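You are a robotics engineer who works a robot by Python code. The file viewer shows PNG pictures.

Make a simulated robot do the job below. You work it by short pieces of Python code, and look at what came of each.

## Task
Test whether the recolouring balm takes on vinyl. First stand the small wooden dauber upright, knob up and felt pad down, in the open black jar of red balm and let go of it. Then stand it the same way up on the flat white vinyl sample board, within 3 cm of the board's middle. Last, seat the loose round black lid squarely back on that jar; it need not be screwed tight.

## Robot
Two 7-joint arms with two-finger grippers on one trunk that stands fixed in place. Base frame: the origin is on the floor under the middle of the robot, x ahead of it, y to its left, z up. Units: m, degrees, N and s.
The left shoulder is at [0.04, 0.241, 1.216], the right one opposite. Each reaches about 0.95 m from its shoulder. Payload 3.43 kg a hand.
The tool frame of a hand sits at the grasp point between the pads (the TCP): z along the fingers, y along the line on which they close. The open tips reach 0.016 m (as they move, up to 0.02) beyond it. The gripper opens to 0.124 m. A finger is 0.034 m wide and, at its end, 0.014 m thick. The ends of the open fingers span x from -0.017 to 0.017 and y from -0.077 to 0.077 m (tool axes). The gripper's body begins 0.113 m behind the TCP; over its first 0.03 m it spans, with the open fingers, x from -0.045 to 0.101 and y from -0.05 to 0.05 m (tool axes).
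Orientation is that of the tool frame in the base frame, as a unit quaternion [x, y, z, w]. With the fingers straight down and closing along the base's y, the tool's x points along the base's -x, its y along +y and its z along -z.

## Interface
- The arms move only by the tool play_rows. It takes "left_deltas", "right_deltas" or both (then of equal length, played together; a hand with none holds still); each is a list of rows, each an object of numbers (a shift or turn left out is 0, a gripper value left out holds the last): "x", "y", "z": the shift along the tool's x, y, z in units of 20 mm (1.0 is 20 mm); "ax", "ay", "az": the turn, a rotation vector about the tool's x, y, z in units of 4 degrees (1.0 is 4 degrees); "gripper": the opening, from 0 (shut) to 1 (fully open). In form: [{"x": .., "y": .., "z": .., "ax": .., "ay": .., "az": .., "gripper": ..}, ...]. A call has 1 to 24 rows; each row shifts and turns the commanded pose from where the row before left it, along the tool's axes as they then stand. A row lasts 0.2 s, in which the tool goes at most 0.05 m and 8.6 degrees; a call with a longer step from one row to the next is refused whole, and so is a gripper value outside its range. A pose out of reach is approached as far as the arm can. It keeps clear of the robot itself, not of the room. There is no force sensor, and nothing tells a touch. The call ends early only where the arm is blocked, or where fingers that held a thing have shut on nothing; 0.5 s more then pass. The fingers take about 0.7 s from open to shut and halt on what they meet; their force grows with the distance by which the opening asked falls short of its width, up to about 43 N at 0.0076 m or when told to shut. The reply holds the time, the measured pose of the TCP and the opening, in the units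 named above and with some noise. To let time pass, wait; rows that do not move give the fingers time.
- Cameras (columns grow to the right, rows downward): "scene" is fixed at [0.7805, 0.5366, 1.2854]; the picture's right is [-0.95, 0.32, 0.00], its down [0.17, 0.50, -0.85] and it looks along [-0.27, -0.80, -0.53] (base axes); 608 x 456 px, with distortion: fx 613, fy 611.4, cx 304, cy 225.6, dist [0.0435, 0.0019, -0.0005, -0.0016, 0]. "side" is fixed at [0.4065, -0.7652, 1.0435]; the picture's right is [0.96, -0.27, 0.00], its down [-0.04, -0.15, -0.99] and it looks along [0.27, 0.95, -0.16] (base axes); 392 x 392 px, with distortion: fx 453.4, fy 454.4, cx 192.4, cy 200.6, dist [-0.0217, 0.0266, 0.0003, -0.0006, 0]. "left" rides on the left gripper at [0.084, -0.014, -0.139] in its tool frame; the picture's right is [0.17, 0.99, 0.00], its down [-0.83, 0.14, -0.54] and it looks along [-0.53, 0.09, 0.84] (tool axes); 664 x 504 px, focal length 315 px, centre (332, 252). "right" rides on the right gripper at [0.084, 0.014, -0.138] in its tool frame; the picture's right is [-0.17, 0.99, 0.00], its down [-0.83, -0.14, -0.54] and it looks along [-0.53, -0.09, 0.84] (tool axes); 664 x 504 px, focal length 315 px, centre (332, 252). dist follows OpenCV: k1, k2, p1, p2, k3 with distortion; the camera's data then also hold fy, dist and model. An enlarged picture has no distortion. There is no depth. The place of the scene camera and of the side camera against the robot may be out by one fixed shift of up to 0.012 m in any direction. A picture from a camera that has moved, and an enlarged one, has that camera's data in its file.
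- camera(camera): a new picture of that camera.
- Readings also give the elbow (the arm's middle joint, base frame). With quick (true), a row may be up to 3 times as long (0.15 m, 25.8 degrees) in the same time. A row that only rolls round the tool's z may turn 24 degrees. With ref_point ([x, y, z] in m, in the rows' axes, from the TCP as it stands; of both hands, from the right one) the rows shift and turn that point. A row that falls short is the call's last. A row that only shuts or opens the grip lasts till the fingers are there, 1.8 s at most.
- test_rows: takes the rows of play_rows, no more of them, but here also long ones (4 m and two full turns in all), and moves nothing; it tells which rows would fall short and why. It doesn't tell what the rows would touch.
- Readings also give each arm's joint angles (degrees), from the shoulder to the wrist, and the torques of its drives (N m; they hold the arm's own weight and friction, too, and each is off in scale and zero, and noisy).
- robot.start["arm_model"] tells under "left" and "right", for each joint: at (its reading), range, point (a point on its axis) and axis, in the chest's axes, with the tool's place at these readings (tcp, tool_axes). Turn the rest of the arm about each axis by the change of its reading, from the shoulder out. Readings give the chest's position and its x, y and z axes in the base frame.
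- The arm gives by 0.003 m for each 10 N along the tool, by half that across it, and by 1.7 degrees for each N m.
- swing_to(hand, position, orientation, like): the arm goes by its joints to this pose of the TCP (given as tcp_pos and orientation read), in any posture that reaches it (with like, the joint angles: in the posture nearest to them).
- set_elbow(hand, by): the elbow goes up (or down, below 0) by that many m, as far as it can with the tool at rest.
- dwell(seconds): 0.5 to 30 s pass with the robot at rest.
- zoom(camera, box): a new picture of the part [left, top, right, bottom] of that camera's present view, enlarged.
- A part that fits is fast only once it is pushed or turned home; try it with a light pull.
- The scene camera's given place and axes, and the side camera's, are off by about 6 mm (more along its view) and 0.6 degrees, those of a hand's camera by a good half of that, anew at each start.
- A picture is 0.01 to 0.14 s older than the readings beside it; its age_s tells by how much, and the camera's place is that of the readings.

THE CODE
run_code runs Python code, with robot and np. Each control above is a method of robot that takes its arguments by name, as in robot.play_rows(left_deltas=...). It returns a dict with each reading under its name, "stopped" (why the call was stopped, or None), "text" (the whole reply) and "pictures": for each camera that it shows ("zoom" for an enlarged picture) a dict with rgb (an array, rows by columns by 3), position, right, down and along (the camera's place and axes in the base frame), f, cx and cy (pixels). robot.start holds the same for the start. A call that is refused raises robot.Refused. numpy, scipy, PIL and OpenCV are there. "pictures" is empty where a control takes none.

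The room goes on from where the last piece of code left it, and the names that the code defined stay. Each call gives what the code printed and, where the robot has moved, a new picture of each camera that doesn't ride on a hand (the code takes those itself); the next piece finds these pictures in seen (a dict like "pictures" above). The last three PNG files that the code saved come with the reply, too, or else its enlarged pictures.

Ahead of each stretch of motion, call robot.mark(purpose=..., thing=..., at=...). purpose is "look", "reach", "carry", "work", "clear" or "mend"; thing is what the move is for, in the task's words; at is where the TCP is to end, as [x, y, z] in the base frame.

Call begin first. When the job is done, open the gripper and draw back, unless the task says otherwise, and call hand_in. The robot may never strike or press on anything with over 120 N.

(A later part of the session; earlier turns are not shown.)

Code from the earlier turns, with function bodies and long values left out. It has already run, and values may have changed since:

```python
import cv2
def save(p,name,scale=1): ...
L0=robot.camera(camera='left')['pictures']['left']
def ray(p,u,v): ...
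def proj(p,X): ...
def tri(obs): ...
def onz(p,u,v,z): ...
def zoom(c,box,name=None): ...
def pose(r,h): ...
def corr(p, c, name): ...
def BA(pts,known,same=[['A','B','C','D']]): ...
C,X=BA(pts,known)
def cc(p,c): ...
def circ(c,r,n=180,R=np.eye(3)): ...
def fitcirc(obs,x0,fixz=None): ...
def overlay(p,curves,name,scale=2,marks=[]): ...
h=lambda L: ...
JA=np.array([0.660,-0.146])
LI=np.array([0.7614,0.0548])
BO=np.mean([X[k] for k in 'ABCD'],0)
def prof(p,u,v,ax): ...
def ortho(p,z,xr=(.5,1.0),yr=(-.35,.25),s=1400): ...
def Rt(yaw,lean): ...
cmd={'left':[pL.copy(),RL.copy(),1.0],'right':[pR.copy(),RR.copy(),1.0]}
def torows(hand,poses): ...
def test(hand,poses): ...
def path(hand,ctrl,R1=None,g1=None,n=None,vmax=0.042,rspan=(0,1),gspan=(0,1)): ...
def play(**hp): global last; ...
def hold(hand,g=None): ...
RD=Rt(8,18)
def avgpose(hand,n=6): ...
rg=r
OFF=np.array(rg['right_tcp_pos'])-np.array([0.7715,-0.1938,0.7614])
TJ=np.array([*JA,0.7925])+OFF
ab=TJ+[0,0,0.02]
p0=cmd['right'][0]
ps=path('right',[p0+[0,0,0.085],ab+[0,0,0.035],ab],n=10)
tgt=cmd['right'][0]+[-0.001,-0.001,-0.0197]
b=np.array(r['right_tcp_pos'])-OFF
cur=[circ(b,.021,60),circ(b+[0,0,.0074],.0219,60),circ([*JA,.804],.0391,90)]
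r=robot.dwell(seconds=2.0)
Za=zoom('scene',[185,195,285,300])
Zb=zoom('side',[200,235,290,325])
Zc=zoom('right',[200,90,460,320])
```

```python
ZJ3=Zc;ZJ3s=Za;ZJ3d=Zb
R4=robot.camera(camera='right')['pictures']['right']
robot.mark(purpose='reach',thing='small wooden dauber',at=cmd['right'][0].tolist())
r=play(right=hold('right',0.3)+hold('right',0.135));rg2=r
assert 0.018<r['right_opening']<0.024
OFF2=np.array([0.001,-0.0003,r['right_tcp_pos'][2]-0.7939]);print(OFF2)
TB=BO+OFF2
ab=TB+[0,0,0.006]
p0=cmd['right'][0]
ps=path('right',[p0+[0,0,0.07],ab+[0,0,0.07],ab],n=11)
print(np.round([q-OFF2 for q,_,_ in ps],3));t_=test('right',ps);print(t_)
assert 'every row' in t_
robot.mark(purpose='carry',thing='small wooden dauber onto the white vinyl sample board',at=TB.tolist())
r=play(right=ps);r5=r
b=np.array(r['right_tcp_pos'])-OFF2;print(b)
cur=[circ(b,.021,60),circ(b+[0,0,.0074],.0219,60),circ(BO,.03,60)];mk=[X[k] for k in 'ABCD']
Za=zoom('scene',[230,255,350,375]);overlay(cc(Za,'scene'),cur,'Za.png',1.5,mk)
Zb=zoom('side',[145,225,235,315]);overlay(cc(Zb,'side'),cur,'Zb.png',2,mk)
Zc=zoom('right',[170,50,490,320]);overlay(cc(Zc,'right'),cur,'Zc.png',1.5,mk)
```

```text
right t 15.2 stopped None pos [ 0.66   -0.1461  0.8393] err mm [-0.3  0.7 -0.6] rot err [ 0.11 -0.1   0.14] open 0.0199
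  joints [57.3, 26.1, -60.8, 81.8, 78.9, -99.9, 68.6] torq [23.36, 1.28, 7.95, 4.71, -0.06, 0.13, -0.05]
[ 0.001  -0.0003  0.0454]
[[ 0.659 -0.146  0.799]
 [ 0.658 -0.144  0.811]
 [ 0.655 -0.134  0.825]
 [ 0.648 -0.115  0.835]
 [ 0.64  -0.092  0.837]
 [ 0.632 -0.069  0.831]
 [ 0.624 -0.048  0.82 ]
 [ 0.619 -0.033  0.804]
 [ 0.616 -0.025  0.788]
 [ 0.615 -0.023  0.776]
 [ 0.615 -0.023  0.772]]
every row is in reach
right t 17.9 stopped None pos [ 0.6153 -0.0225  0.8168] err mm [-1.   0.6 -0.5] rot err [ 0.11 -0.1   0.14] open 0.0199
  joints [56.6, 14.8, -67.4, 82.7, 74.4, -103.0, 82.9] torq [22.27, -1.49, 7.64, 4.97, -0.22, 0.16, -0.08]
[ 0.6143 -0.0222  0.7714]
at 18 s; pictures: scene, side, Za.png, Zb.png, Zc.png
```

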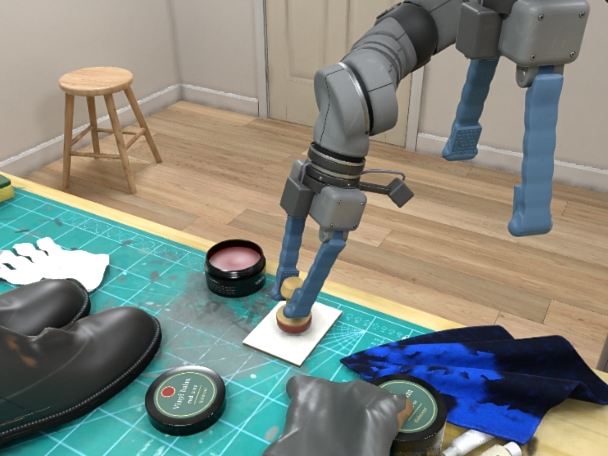

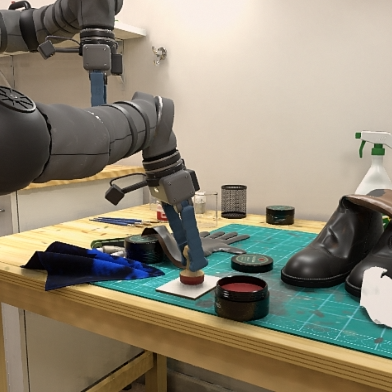

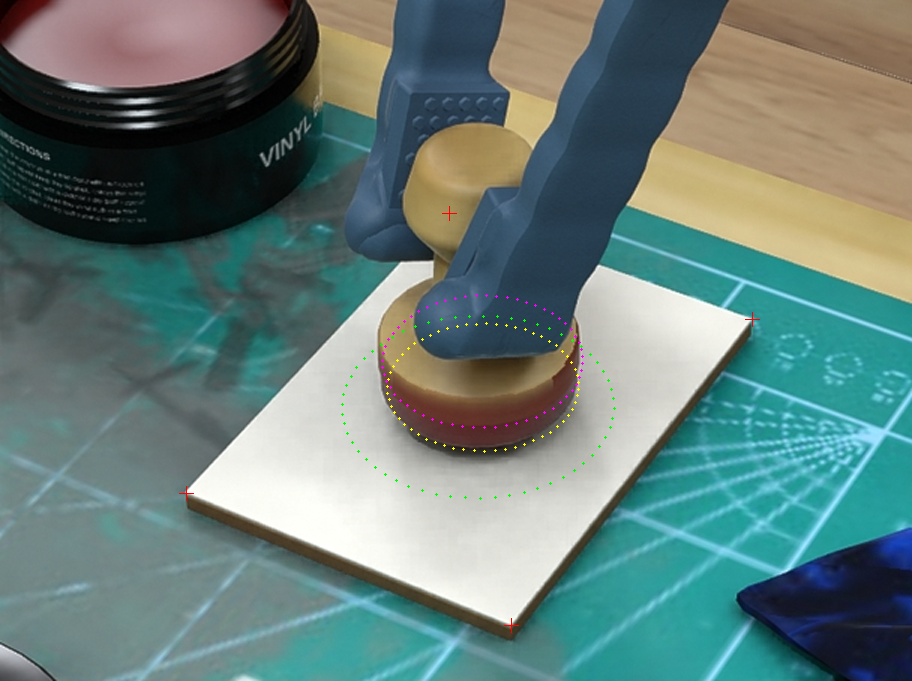

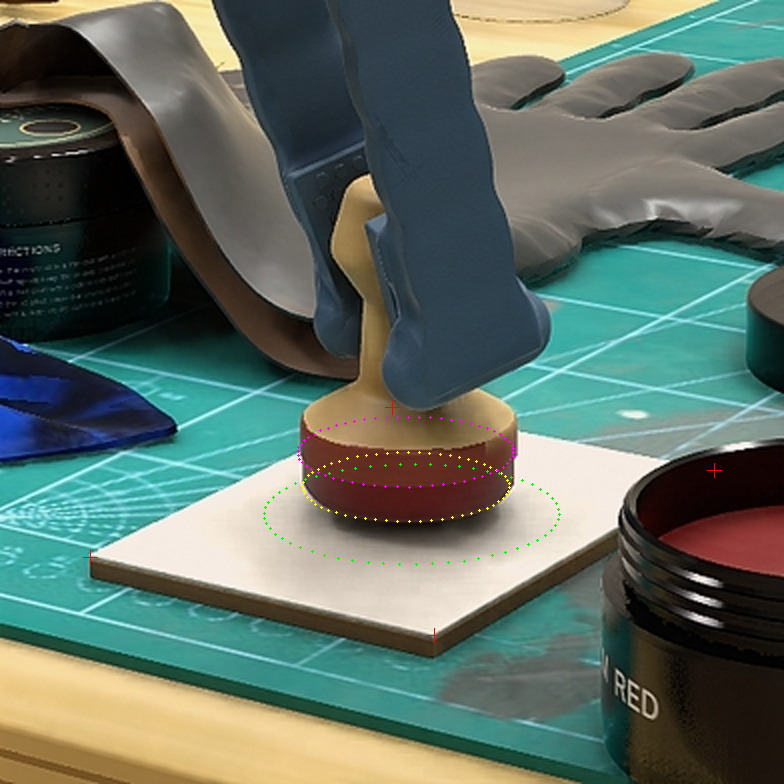

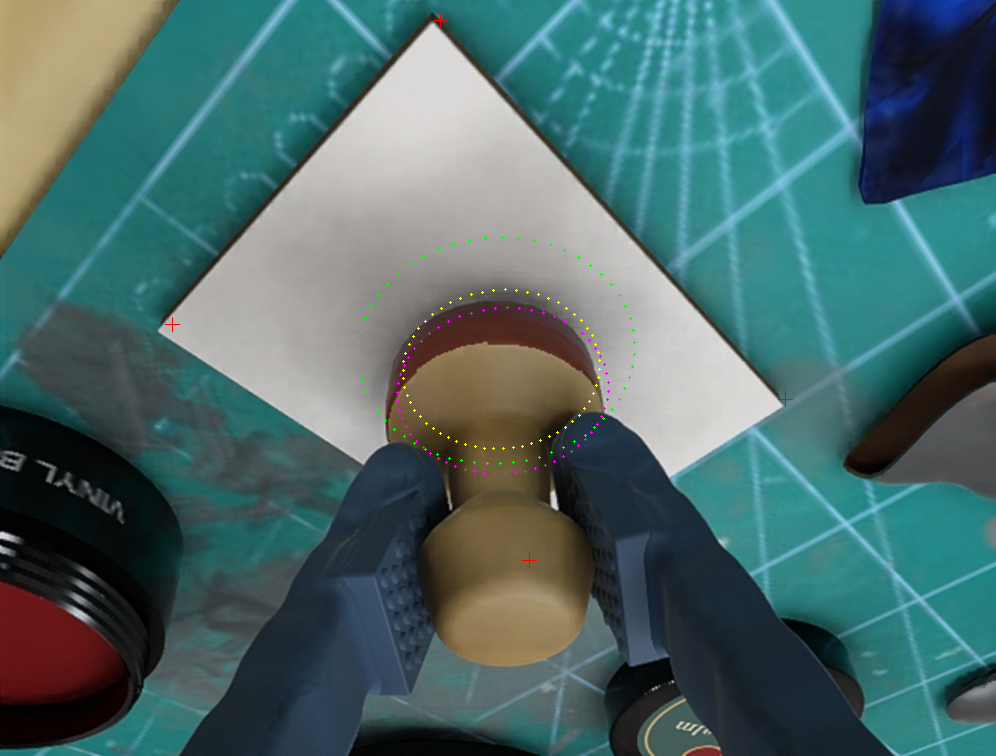

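```python
ZB1=Zc
tgt=cmd['right'][0]+[0.0005,0,-0.0064]
r=play(right=path('right',[tgt],n=3));r6=r
robot.mark(purpose='clear',thing='small wooden dauber on the white vinyl sample board',at=[0.48,-0.33,0.95])
r=play(right=hold('right',0.3)+hold('right',0.52));r7=r
Za=zoom('scene',[230,255,350,375]);overlay(cc(Za,'scene'),[circ(BO,.03,60)],'Za.png',1.5)
Zb=zoom('side',[145,225,235,315]);overlay(cc(Zb,'side'),[circ(BO,.03,60)],'Zb.png',2)
R7=robot.camera(camera='right')['pictures']['right']
def campred(P,hand,q,Q):
    p,R,_=cmd[hand];T=Q@R.T;o=dict(P)
    o['position']=q+T@(np.array(P['position'])-p)
    for k in('right','down','along'):o[k]=T@np.array(P[k])
    return o
overlay(campred(R7,'right',np.array([0.48,-0.33,0.95]),RD),[circ([*JA,.804],.0425,60)],'R7.png',1.5)
```

```text
right t 18.8 stopped None pos [ 0.6163 -0.0233  0.8127] err mm [-0.5 -0.2  1.8] rot err [ 0.12 -0.22  0.14] open 0.0199
  joints [56.2, 14.7, -67.5, 82.2, 73.7, -102.4, 82.5] torq [20.45, -1.76, 6.55, 4.93, 0.07, 0.14, 0.0]
right t 20.0 stopped None pos [ 0.616  -0.0234  0.8105] err mm [-0.8 -0.3 -0.4] rot err [ 0.12 -0.22  0.14] open 0.0642
  joints [56.1, 14.6, -67.6, 82.1, 73.5, -102.1, 82.3] torq [22.5, -1.75, 7.66, 5.02, -0.12, 0.06, -0.06]
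at 20 s; pictures: scene, side, Za.png, Zb.png, R7.png
```

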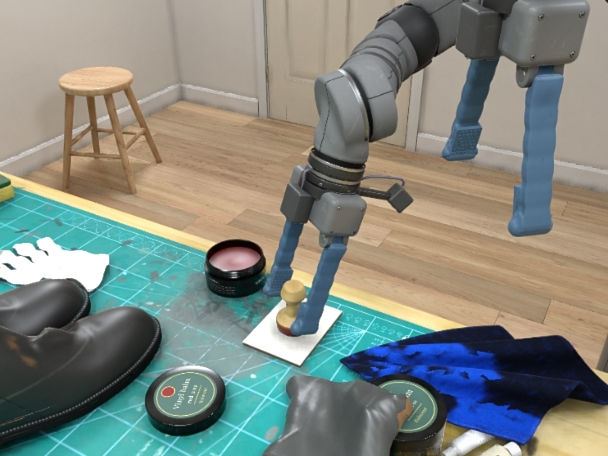

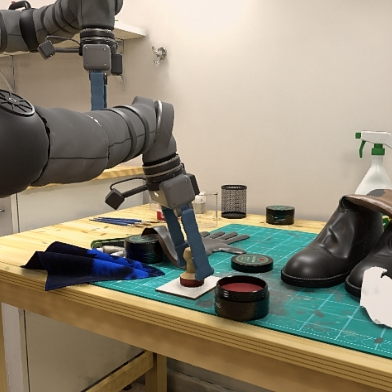

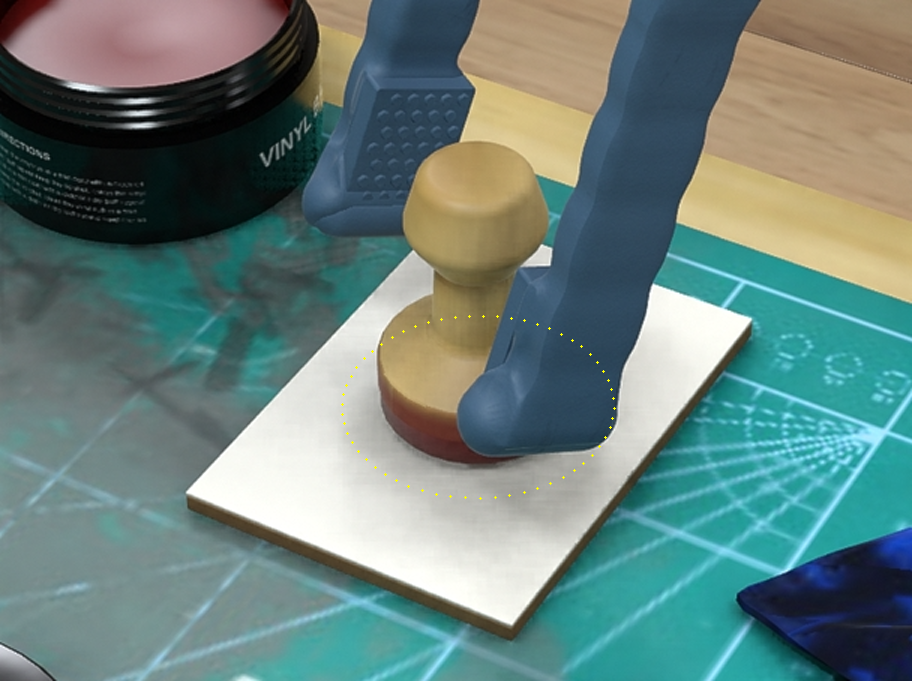

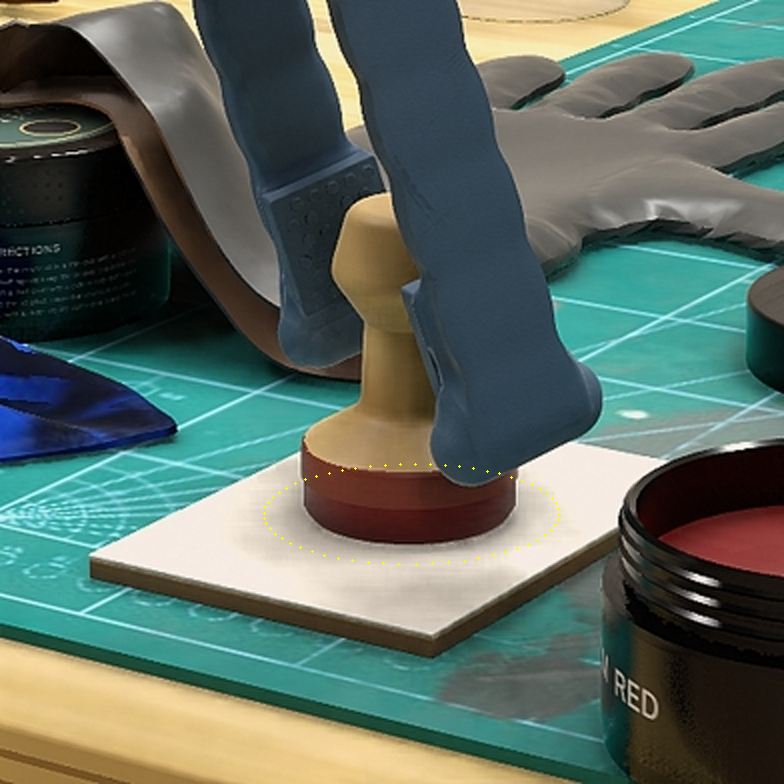

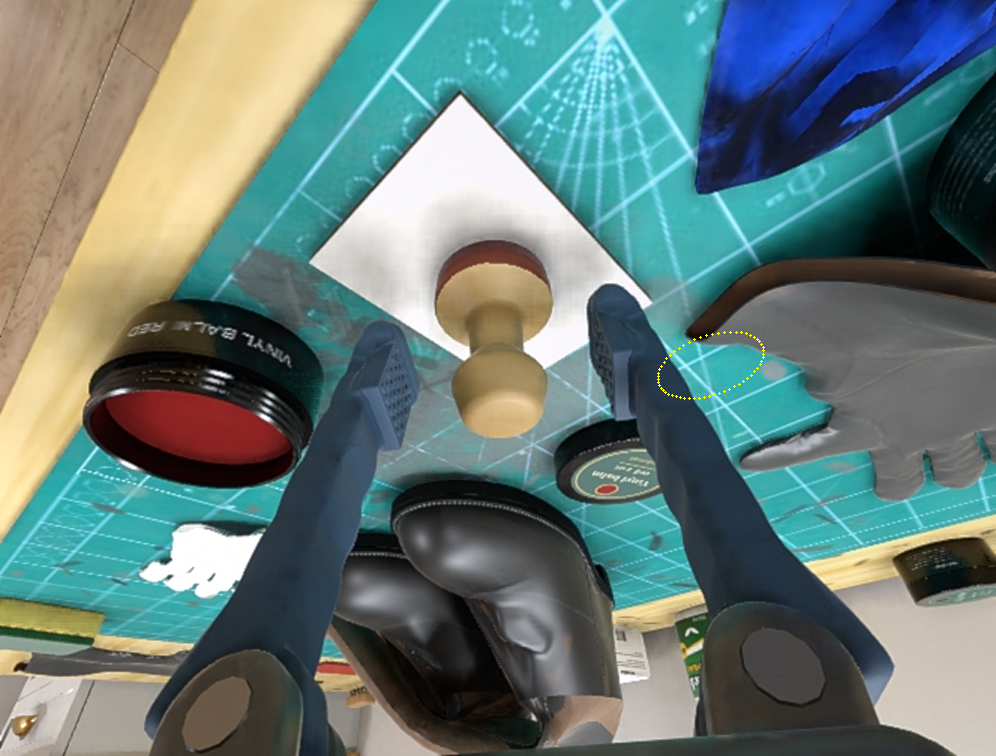

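```python
print('thumb',onz(cc(R7,'right'),741/1.5,462/1.5,0.768),onz(cc(L0,'left'),499/1.5,468/1.5,0.768))
p0=cmd['right'][0];END=np.array([0.50,-0.35,0.94])
ps=path('right',[p0+[0,0,0.08],p0+[-0.005,0,0.13],END],n=14)
print(np.round([q-p0 for q,_,_ in ps],3));t_=test('right',ps);print(t_)
assert 'every row' in t_
robot.mark(purpose='clear',thing='small wooden dauber on the white vinyl sample board',at=END.tolist())
r=play(right=ps)
RLd=Rt(-10,20)
CT=np.array([0.005,0,0.0125])
GL=np.array([*LI,0.7712])-RLd@CT;print(GL)
preL=GL+[-0.004,0.001,0.04]
ps=path('left',[preL+[-0.04,0.01,0.14],preL],RLd,0.85,n=14)
print(np.round([q for q,_,_ in ps],3));t_=test('left',ps+[(GL,RLd,None)]);print(t_)
assert 'every row' in t_
robot.mark(purpose='reach',thing='loose round black lid',at=GL.tolist())
r=play(left=ps);r8=r
def bulbs(r,hand='left'):
    p,R=pose(r,hand);o=r[hand+'_opening'];y=o/2+0.0075;z=0.013-((y-0.039)**2)/(2*0.12)
    return [np.array([p+R@[x,s*y,z] for x in np.linspace(-.017,.017,18)]) for s in(1,-1)]
cur=[circ([*LI,.7767],.0425,90),circ([*LI,.7769],.0306,60)]+bulbs(r)
Za=zoom('scene',[115,300,265,450]);overlay(cc(Za,'scene'),cur,'Za.png',1.5)
Zb=zoom('side',[210,205,290,285]);overlay(cc(Zb,'side'),cur,'Zb.png',2)
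L8=robot.camera(camera='left')['pictures']['left'];overlay(cc(L8,'left'),cur,'Zc.png',1.5)
```

```text
thumb [0.7737371  0.13690218 0.768     ] [0.7717112  0.13993212 0.768     ]
[[-0.    -0.     0.006]
 [-0.    -0.     0.023]
 [-0.002 -0.004  0.049]
 [-0.008 -0.019  0.078]
 [-0.02  -0.049  0.099]
 [-0.034 -0.088  0.112]
 [-0.048 -0.129  0.119]
 [-0.063 -0.171  0.124]
 [-0.077 -0.211  0.127]
 [-0.09  -0.248  0.128]
 [-0.101 -0.28   0.129]
 [-0.109 -0.305  0.129]
 [-0.115 -0.321  0.129]
 [-0.117 -0.327  0.129]]
every row is in reach
right t 23.3 stopped None pos [ 0.5003 -0.3491  0.939 ] err mm [ 0.3  0.9 -1. ] rot err [ 0.12 -0.22  0.14] open 0.0642
  joints [49.1, 68.6, -49.2, 120.1, 99.2, -101.0, 68.3] torq [13.73, 9.68, 8.94, 1.69, -0.07, 0.2, -0.08]
[0.76181678 0.05472651 0.78465626]
[[0.479 0.125 1.025]
 [0.493 0.121 1.021]
 [0.515 0.116 1.015]
 [0.542 0.109 1.006]
 [0.574 0.101 0.994]
 [0.608 0.093 0.979]
 [0.642 0.084 0.961]
 [0.674 0.076 0.94 ]
 [0.702 0.069 0.915]
 [0.725 0.064 0.89 ]
 [0.741 0.06  0.865]
 [0.751 0.057 0.844]
 [0.756 0.056 0.83 ]
 [0.758 0.056 0.825]]
every row is in reach
left t 26.8 stopped None pos [0.7585 0.0553 0.825 ] err mm [ 0.7 -0.4  0.3] rot err [-0.11  0.01  0.08] open 0.1046
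  joints [77.3, 4.6, -94.1, 40.5, -123.8, 69.8, -168.6] torq [26.92, -1.76, 8.23, 0.14, -0.2, -0.65, -0.01]
at 27 s; pictures: scene, side, Za.png, Zb.png, Zc.png
```

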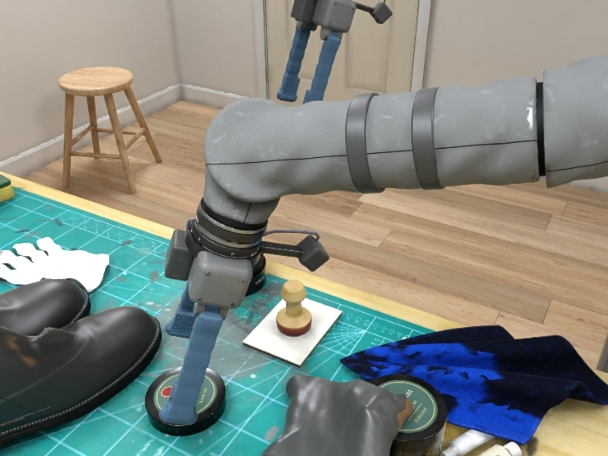

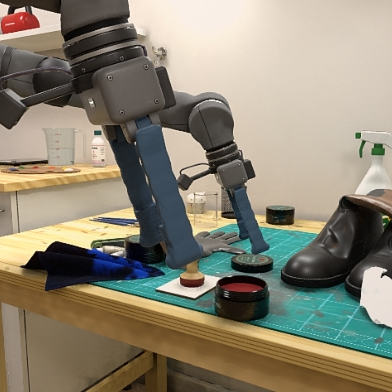

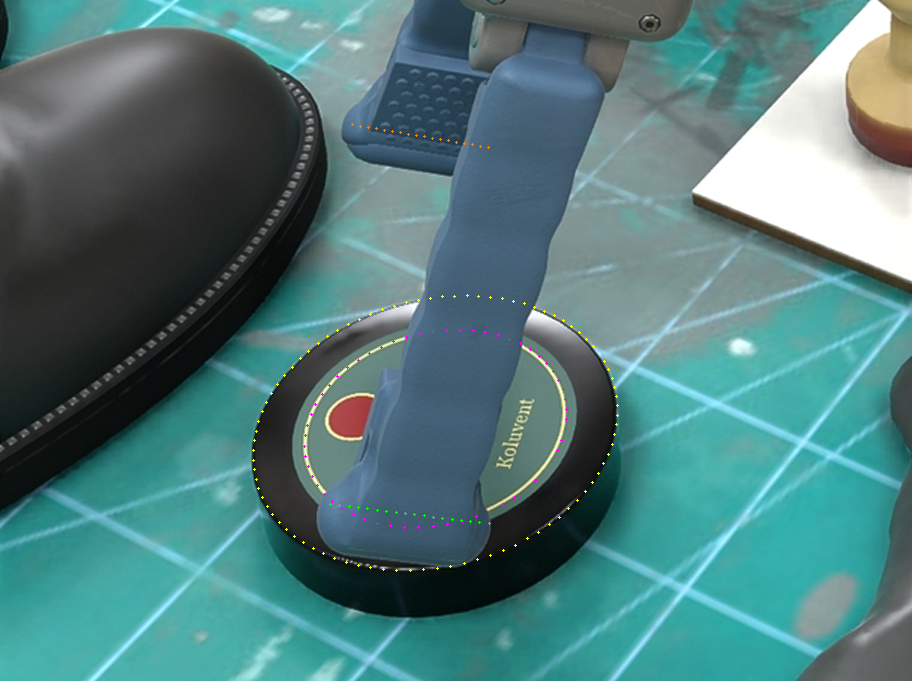

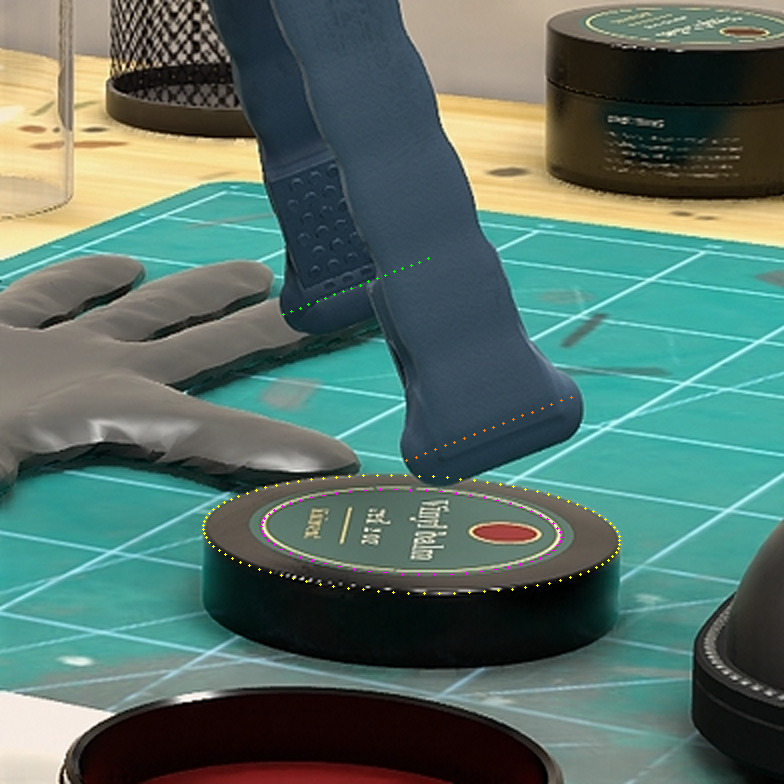

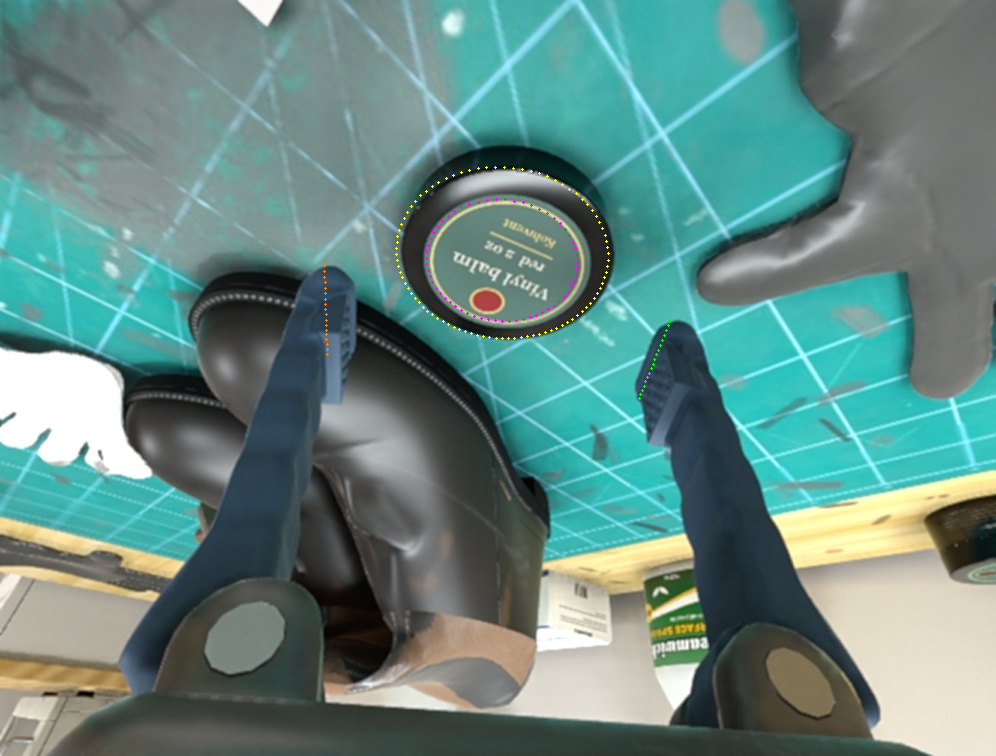

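```python
ZL8=zoom('left',[250,80,420,240])
GL2=GL+[-0.0012,-0.001,0.0002]
ps=path('left',[GL2],n=5);print(test('left',ps+[(GL2+[-0.005,-0.005,0.07],RLd,None),(np.array([.66,-.146,.85]),RLd,None),(np.array([.66,-.146,.812]),RLd,None)]))
r=play(left=ps);r9=r
cur=bulbs(r)
Za=zoom('scene',[115,306,265,456]);overlay(cc(Za,'scene'),cur,'Za.png',1.5)
Zb=zoom('side',[215,220,285,290]);overlay(cc(Zb,'side'),cur,'Zb.png',2)
Zc=zoom('left',[180,110,490,340]);overlay(cc(Zc,'left'),cur,'Zc.png',1.5)
```

```text
every row is in reach
left t 28.4 stopped None pos [0.7634 0.0536 0.7853] err mm [ 2.8 -0.1  0.4] rot err [-0.11  0.01  0.08] open 0.1046
  joints [74.6, -0.7, -97.7, 29.1, -116.9, 63.8, -172.4] torq [27.49, -3.87, 5.89, -1.03, -0.06, -0.64, 0.01]
at 28 s; pictures: scene, side, Za.png, Zb.png, Zc.png
```

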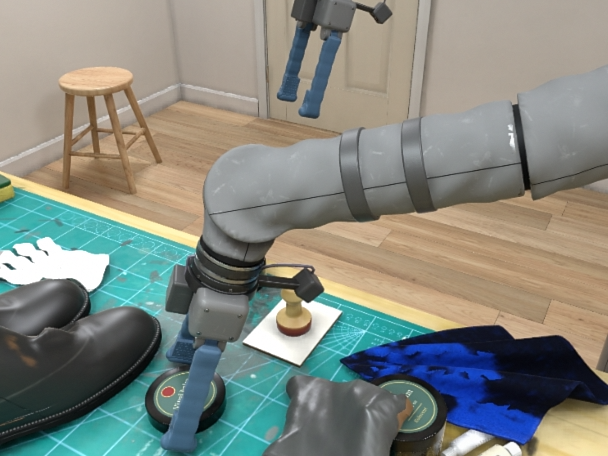

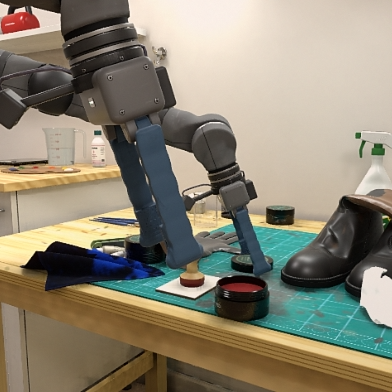

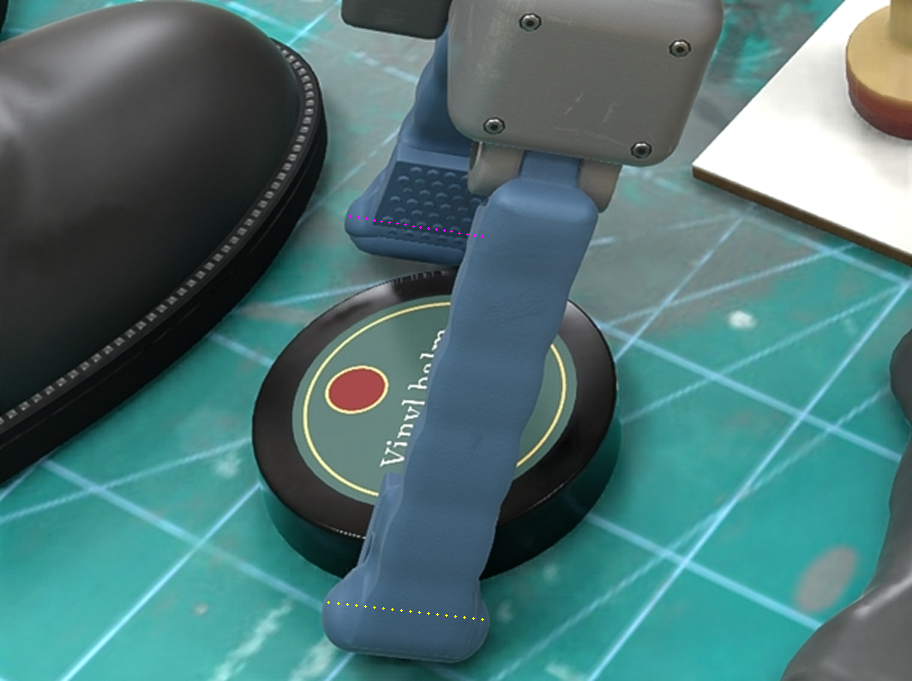

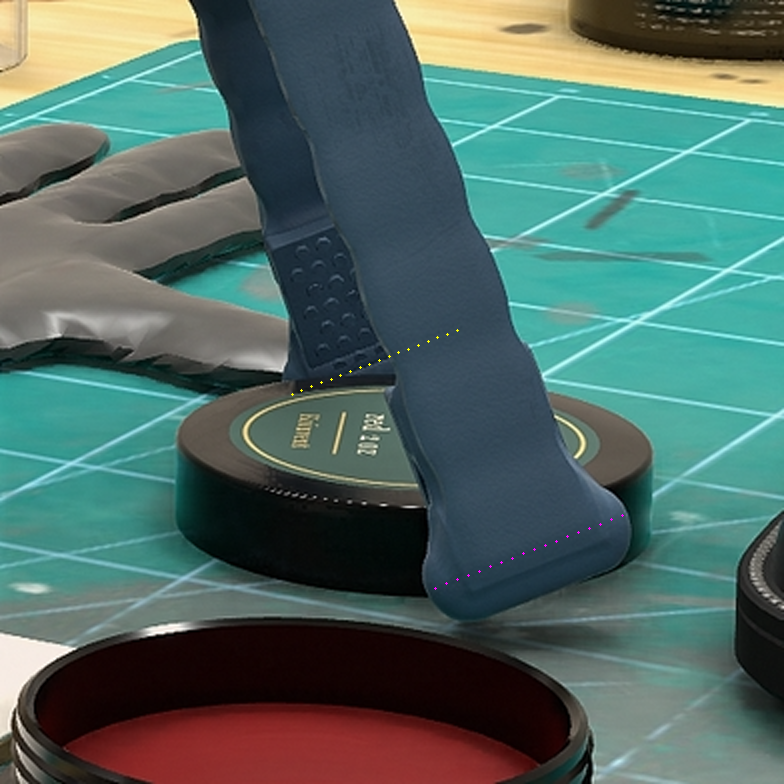

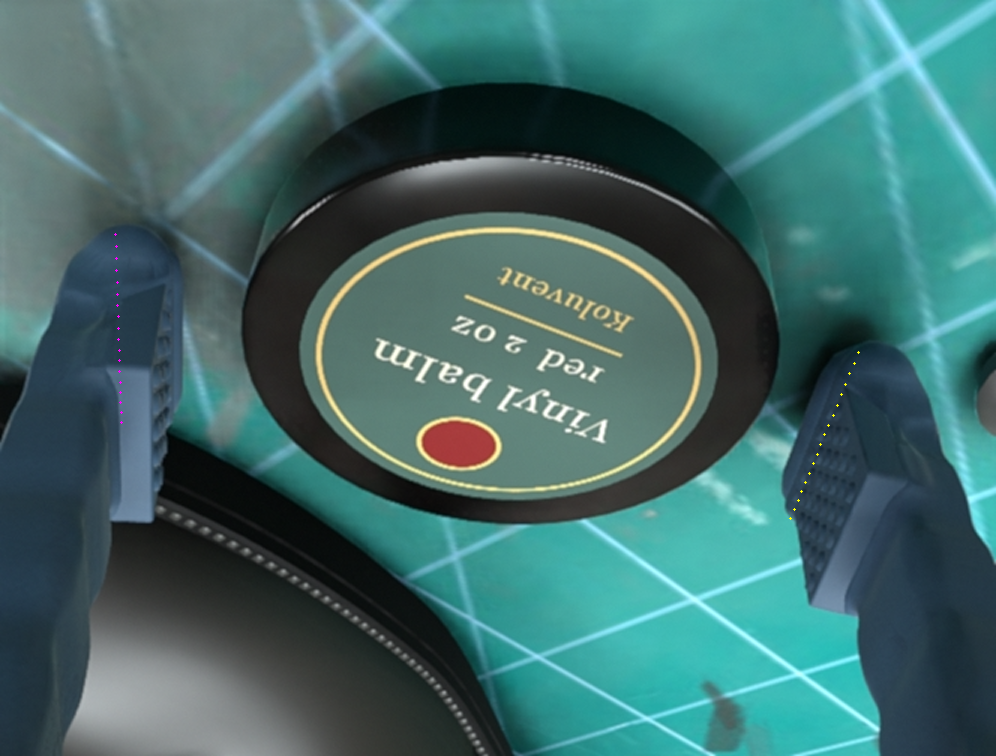

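```python
ZL9=Zc
q=cmd['left'][0]+[-0.0015,0.0003,0]
r=play(left=[(q,RLd,0.76),(q,RLd,0.69),(q,RLd,0.61)]);r10=r
Za=zoom('scene',[115,306,265,456]);overlay(cc(Za,'scene'),[],'Za.png',1.5)
Zb=zoom('side',[215,220,285,290]);overlay(cc(Zb,'side'),[],'Zb.png',2)
Zc=zoom('left',[180,110,490,340]);overlay(cc(Zc,'left'),[],'Zc.png',1.5)
```

```text
left t 29.7 stopped None pos [0.7605 0.0546 0.7853] err mm [1.4 0.6 0.4] rot err [-0.11  0.01  0.08] open 0.0848
  joints [74.8, 0.1, -98.1, 31.0, -117.3, 63.8, -171.1] torq [27.1, -2.25, 6.36, -0.88, -0.19, -0.59, -0.06]
at 30 s; pictures: scene, side, Za.png, Zb.png, Zc.png
```

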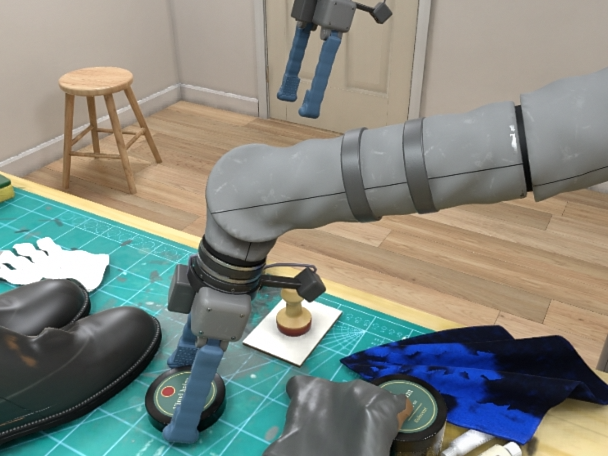

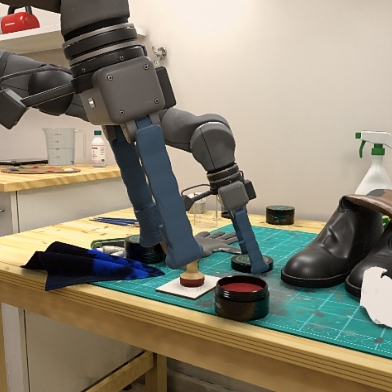

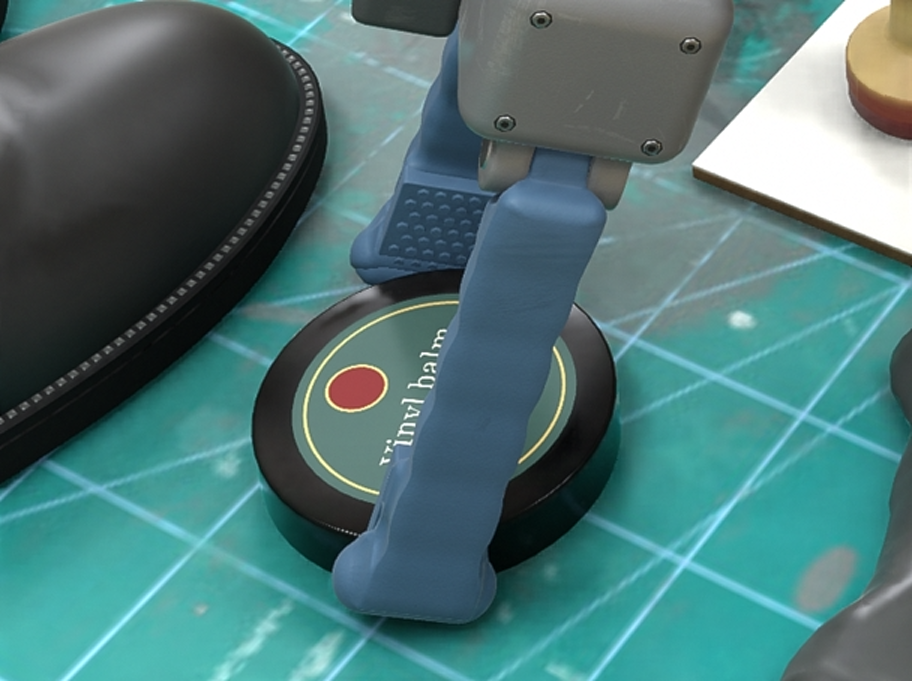

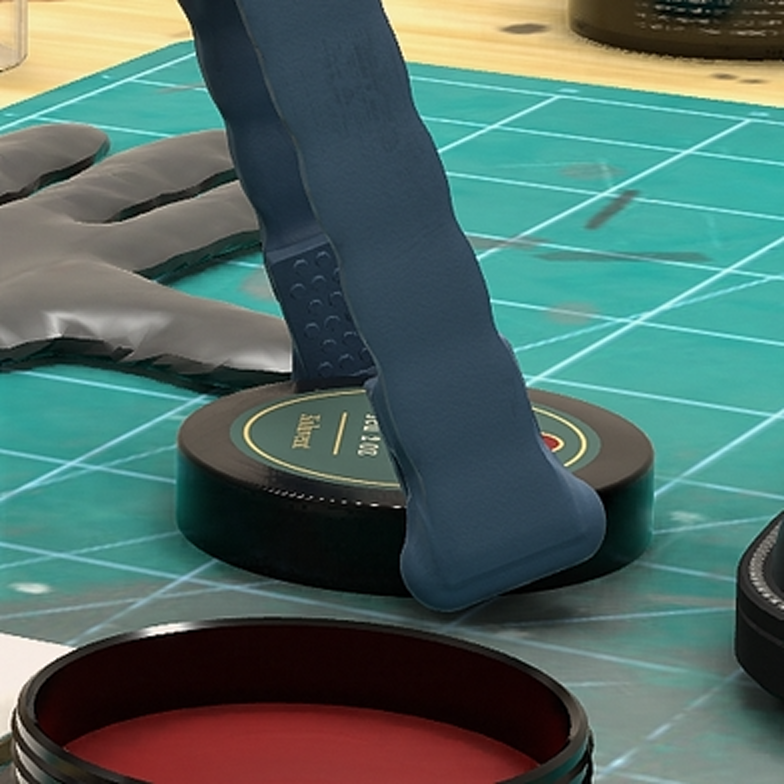

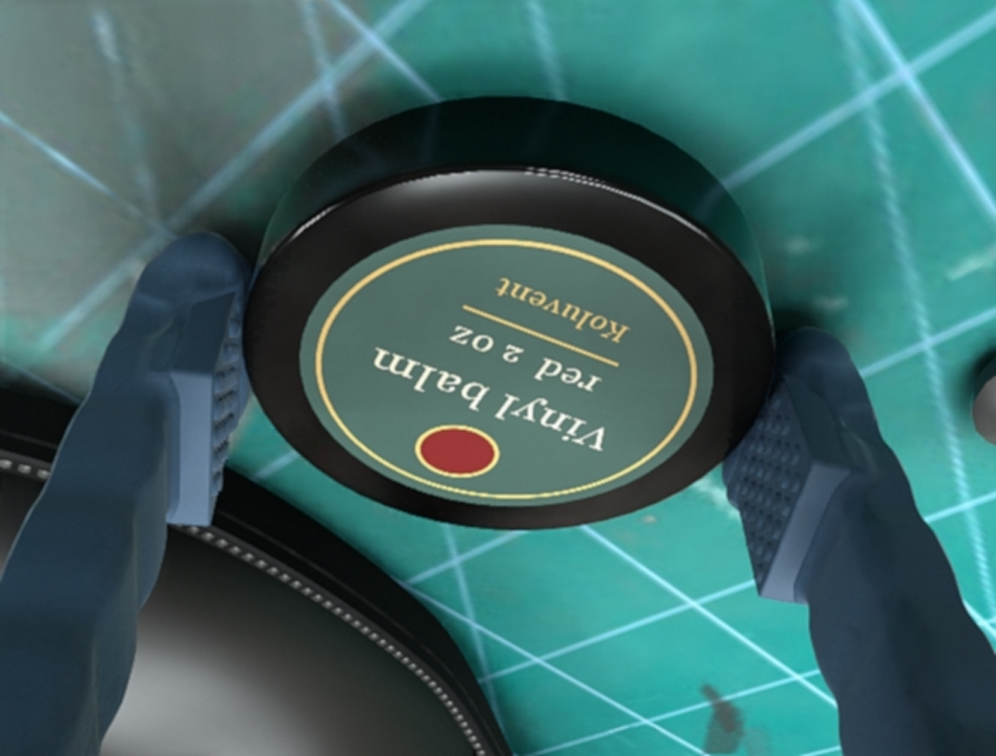

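```python
ZL10=Zc
RJ=zoom('right',[430,185,560,283]);DJ=zoom('side',[205,250,280,325])
OFFL=np.array(r10['left_tcp_pos'])-np.array([0.7614,0.0545,0.7613]);print(OFFL)
JA2=np.array([0.6602,-0.1466])
ab=np.array([*JA2,0.812])+OFFL
p0=cmd['left'][0]
ps=path('left',[p0+[-0.006,0,0.085],ab+[0,0,0.04],ab],n=13)
print(np.round([q-OFFL for q,_,_ in ps],3));t_=test('left',ps);print(t_)
assert 'every row' in t_
robot.mark(purpose='carry',thing='loose round black lid onto the jar',at=(np.array([*JA2,0.792])+OFFL).tolist())
r=play(left=ps);r11=r
b=np.array(r['left_tcp_pos'])-OFFL;print(b)
Za=zoom('scene',[185,205,285,305]);overlay(cc(Za,'scene'),[],'Za.png',2)
Zb=zoom('side',[205,250,280,325]);overlay(cc(Zb,'side'),[],'Zb.png',2)
Zc=zoom('left',[180,110,490,340]);overlay(cc(Zc,'left'),[],'Zc.png',1.5)
Zd=zoom('right',[430,185,560,283])
```

```text
[-0.0009  0.0001  0.024 ]
[[ 0.76   0.054  0.765]
 [ 0.758  0.051  0.777]
 [ 0.752  0.042  0.793]
 [ 0.744  0.026  0.808]
 [ 0.732  0.004  0.82 ]
 [ 0.72  -0.022  0.828]
 [ 0.707 -0.049  0.834]
 [ 0.694 -0.076  0.836]
 [ 0.682 -0.1    0.835]
 [ 0.672 -0.122  0.831]
 [ 0.664 -0.138  0.825]
 [ 0.661 -0.146  0.816]
 [ 0.66  -0.147  0.812]]
every row is in reach
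left t 32.8 stopped None pos [ 0.6584 -0.1474  0.8375] err mm [-0.9 -0.9  1.5] rot err [-0.11  0.01  0.08] open 0.0848
  joints [80.9, -13.5, -104.8, 44.4, -124.4, 73.4, -145.5] torq [24.25, -4.17, 8.33, -2.27, -0.43, -0.62, -0.06]
[ 0.6593 -0.1475  0.8135]
at 33 s; pictures: scene, side, Za.png, Zb.png, Zc.png
```

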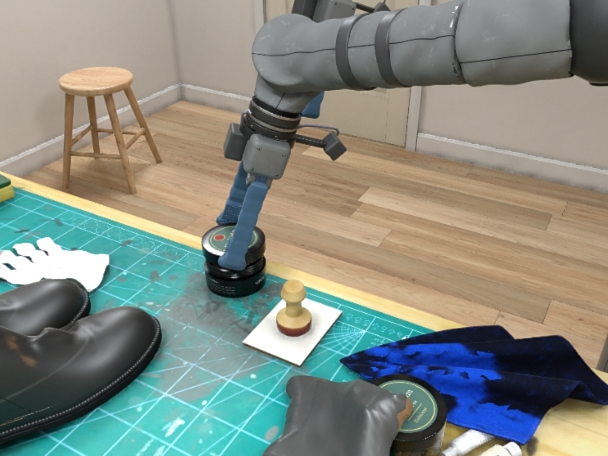

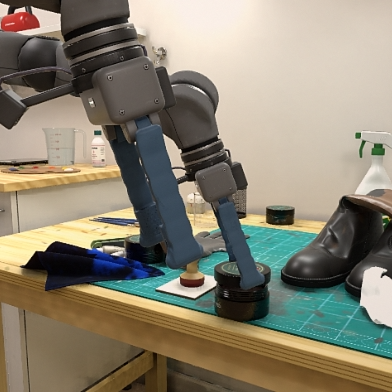

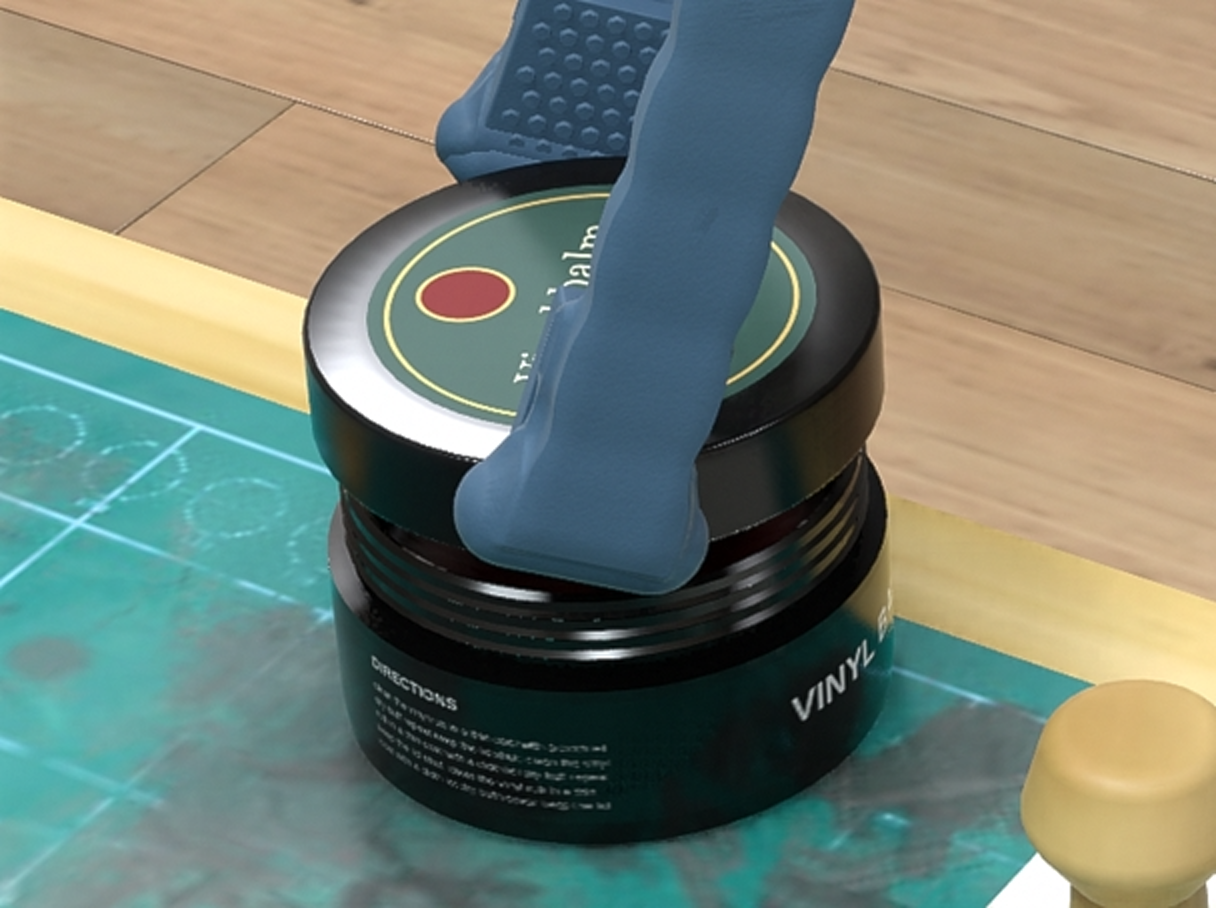

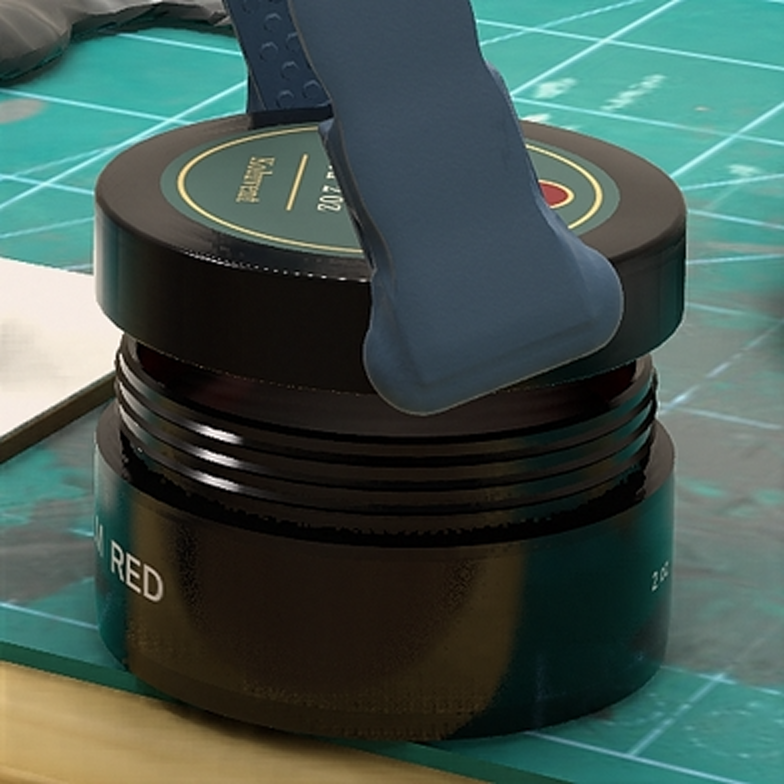

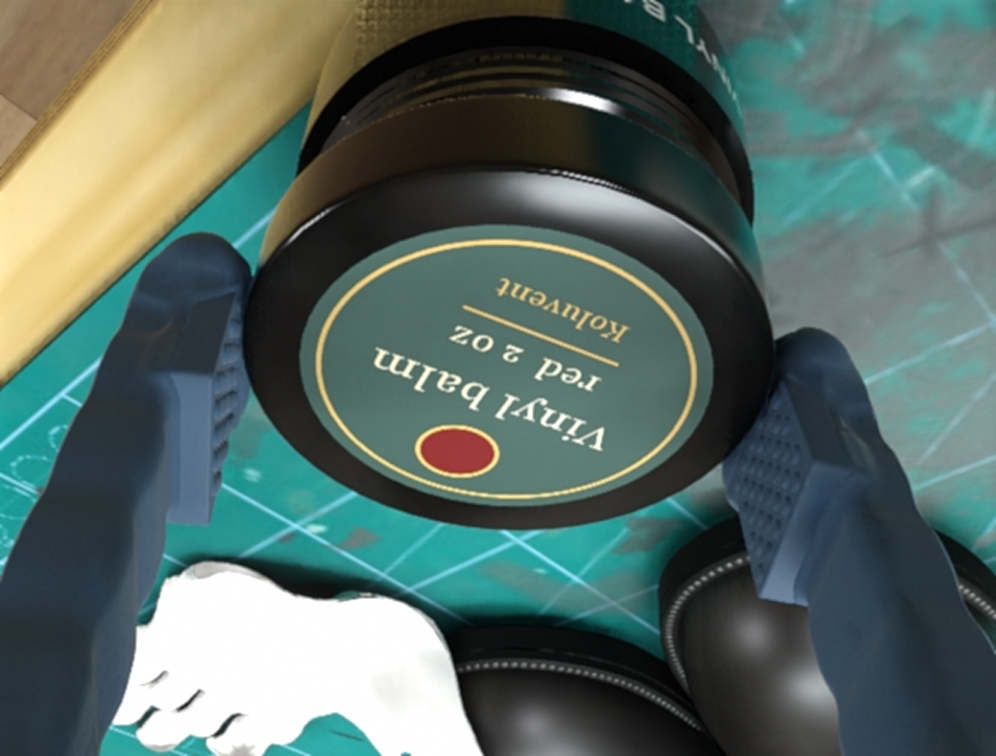

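```python
def az(p,u,v):
    o,d=ray(p,u,v);return np.arctan2(d[1],d[0])
def mid(p,a,b,s):
    a1,a2=az(p,a[0]/s,a[1]/s),az(p,b[0]/s,b[1]/s);m=(a1+a2)/2;o=np.array(p['position'])[:2]
    n=np.array([-np.sin(m),np.cos(m)]);D=np.linalg.norm(JA2-o)
    return np.round(n,2),round(float(n@(o-JA2))*1000,2),round(D*np.sin(abs(a1-a2)/2)*1000,2)
print('scene lid',mid(cc(Za,'scene'),(304,340),(883,330),2),'jar',mid(cc(Za,'scene'),(328.5,555),(888,520),2))
print('side lid',mid(cc(Zb,'side'),(95,210),(688,220),2),'jar',mid(cc(Zb,'side'),(94,450),(675,470),2))
print('left lid',mid(cc(Zc,'left'),(258,258),(768,295),1.5),'jar',mid(cc(Zc,'left'),(312,112),(745,140),1.5))
def vlines(p,c,r,z0,z1):
    o=np.array(p['position'])[:2];v=np.array(c)-o;D=np.linalg.norm(v);a=np.arctan2(v[1],v[0]);b=np.arcsin(r/D);L=np.sqrt(D*D-r*r)
    return np.array([[*(o+L*np.array([np.cos(a+s*b),np.sin(a+s*b)])),z] for s in(1,-1) for z in np.linspace(z0,z1,25)])
def rect(p,c,name,z0=.755,z1=.845,s=9000):
    # picture warped onto the upright plane through c that faces the camera
    o=np.array(p['position'])[:2];v=np.array(c)-o;v/=np.linalg.norm(v);n=np.array([v[1],-v[0]])
    U,Z=np.meshgrid(np.arange(-.055,.055,1/s),np.arange(z1,z0,-1/s))
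    P=np.stack([c[0]+U.ravel()*n[0],c[1]+U.ravel()*n[1],Z.ravel()],1)
    Q=proj(p,P).reshape(*U.shape,2).astype(np.float32)-0.5
    im=cv2.remap(np.asarray(p['rgb']).astype(np.uint8),Q[...,0],Q[...,1],cv2.INTER_CUBIC)
    im=(255*(im/255.)**0.6).astype(np.uint8);save(im,name);print(name,'right is',n)
rect(cc(Zc,'left'),JA2,'a.png');rect(cc(Zd,'right'),JA2,'b.png');save(Zd,'Zd.png',1.5)
```

```text
scene lid (array([ 0.98, -0.18]), 0.04, np.float64(42.54)) jar (array([ 0.98, -0.18]), 0.21, np.float64(42.23))
side lid (array([-0.93,  0.37]), 0.03, np.float64(42.77)) jar (array([-0.93,  0.37]), 0.51, np.float64(42.29))
left lid (array([0.05, 1.  ]), 1.66, np.float64(42.85)) jar (array([0.04, 1.  ]), 2.77, np.float64(42.06))
a.png right is [-0.05974789 -0.9982135 ]
b.png right is [ 0.59050342 -0.80703513]
at 33 s; pictures: a.png, b.png, Zd.png
```

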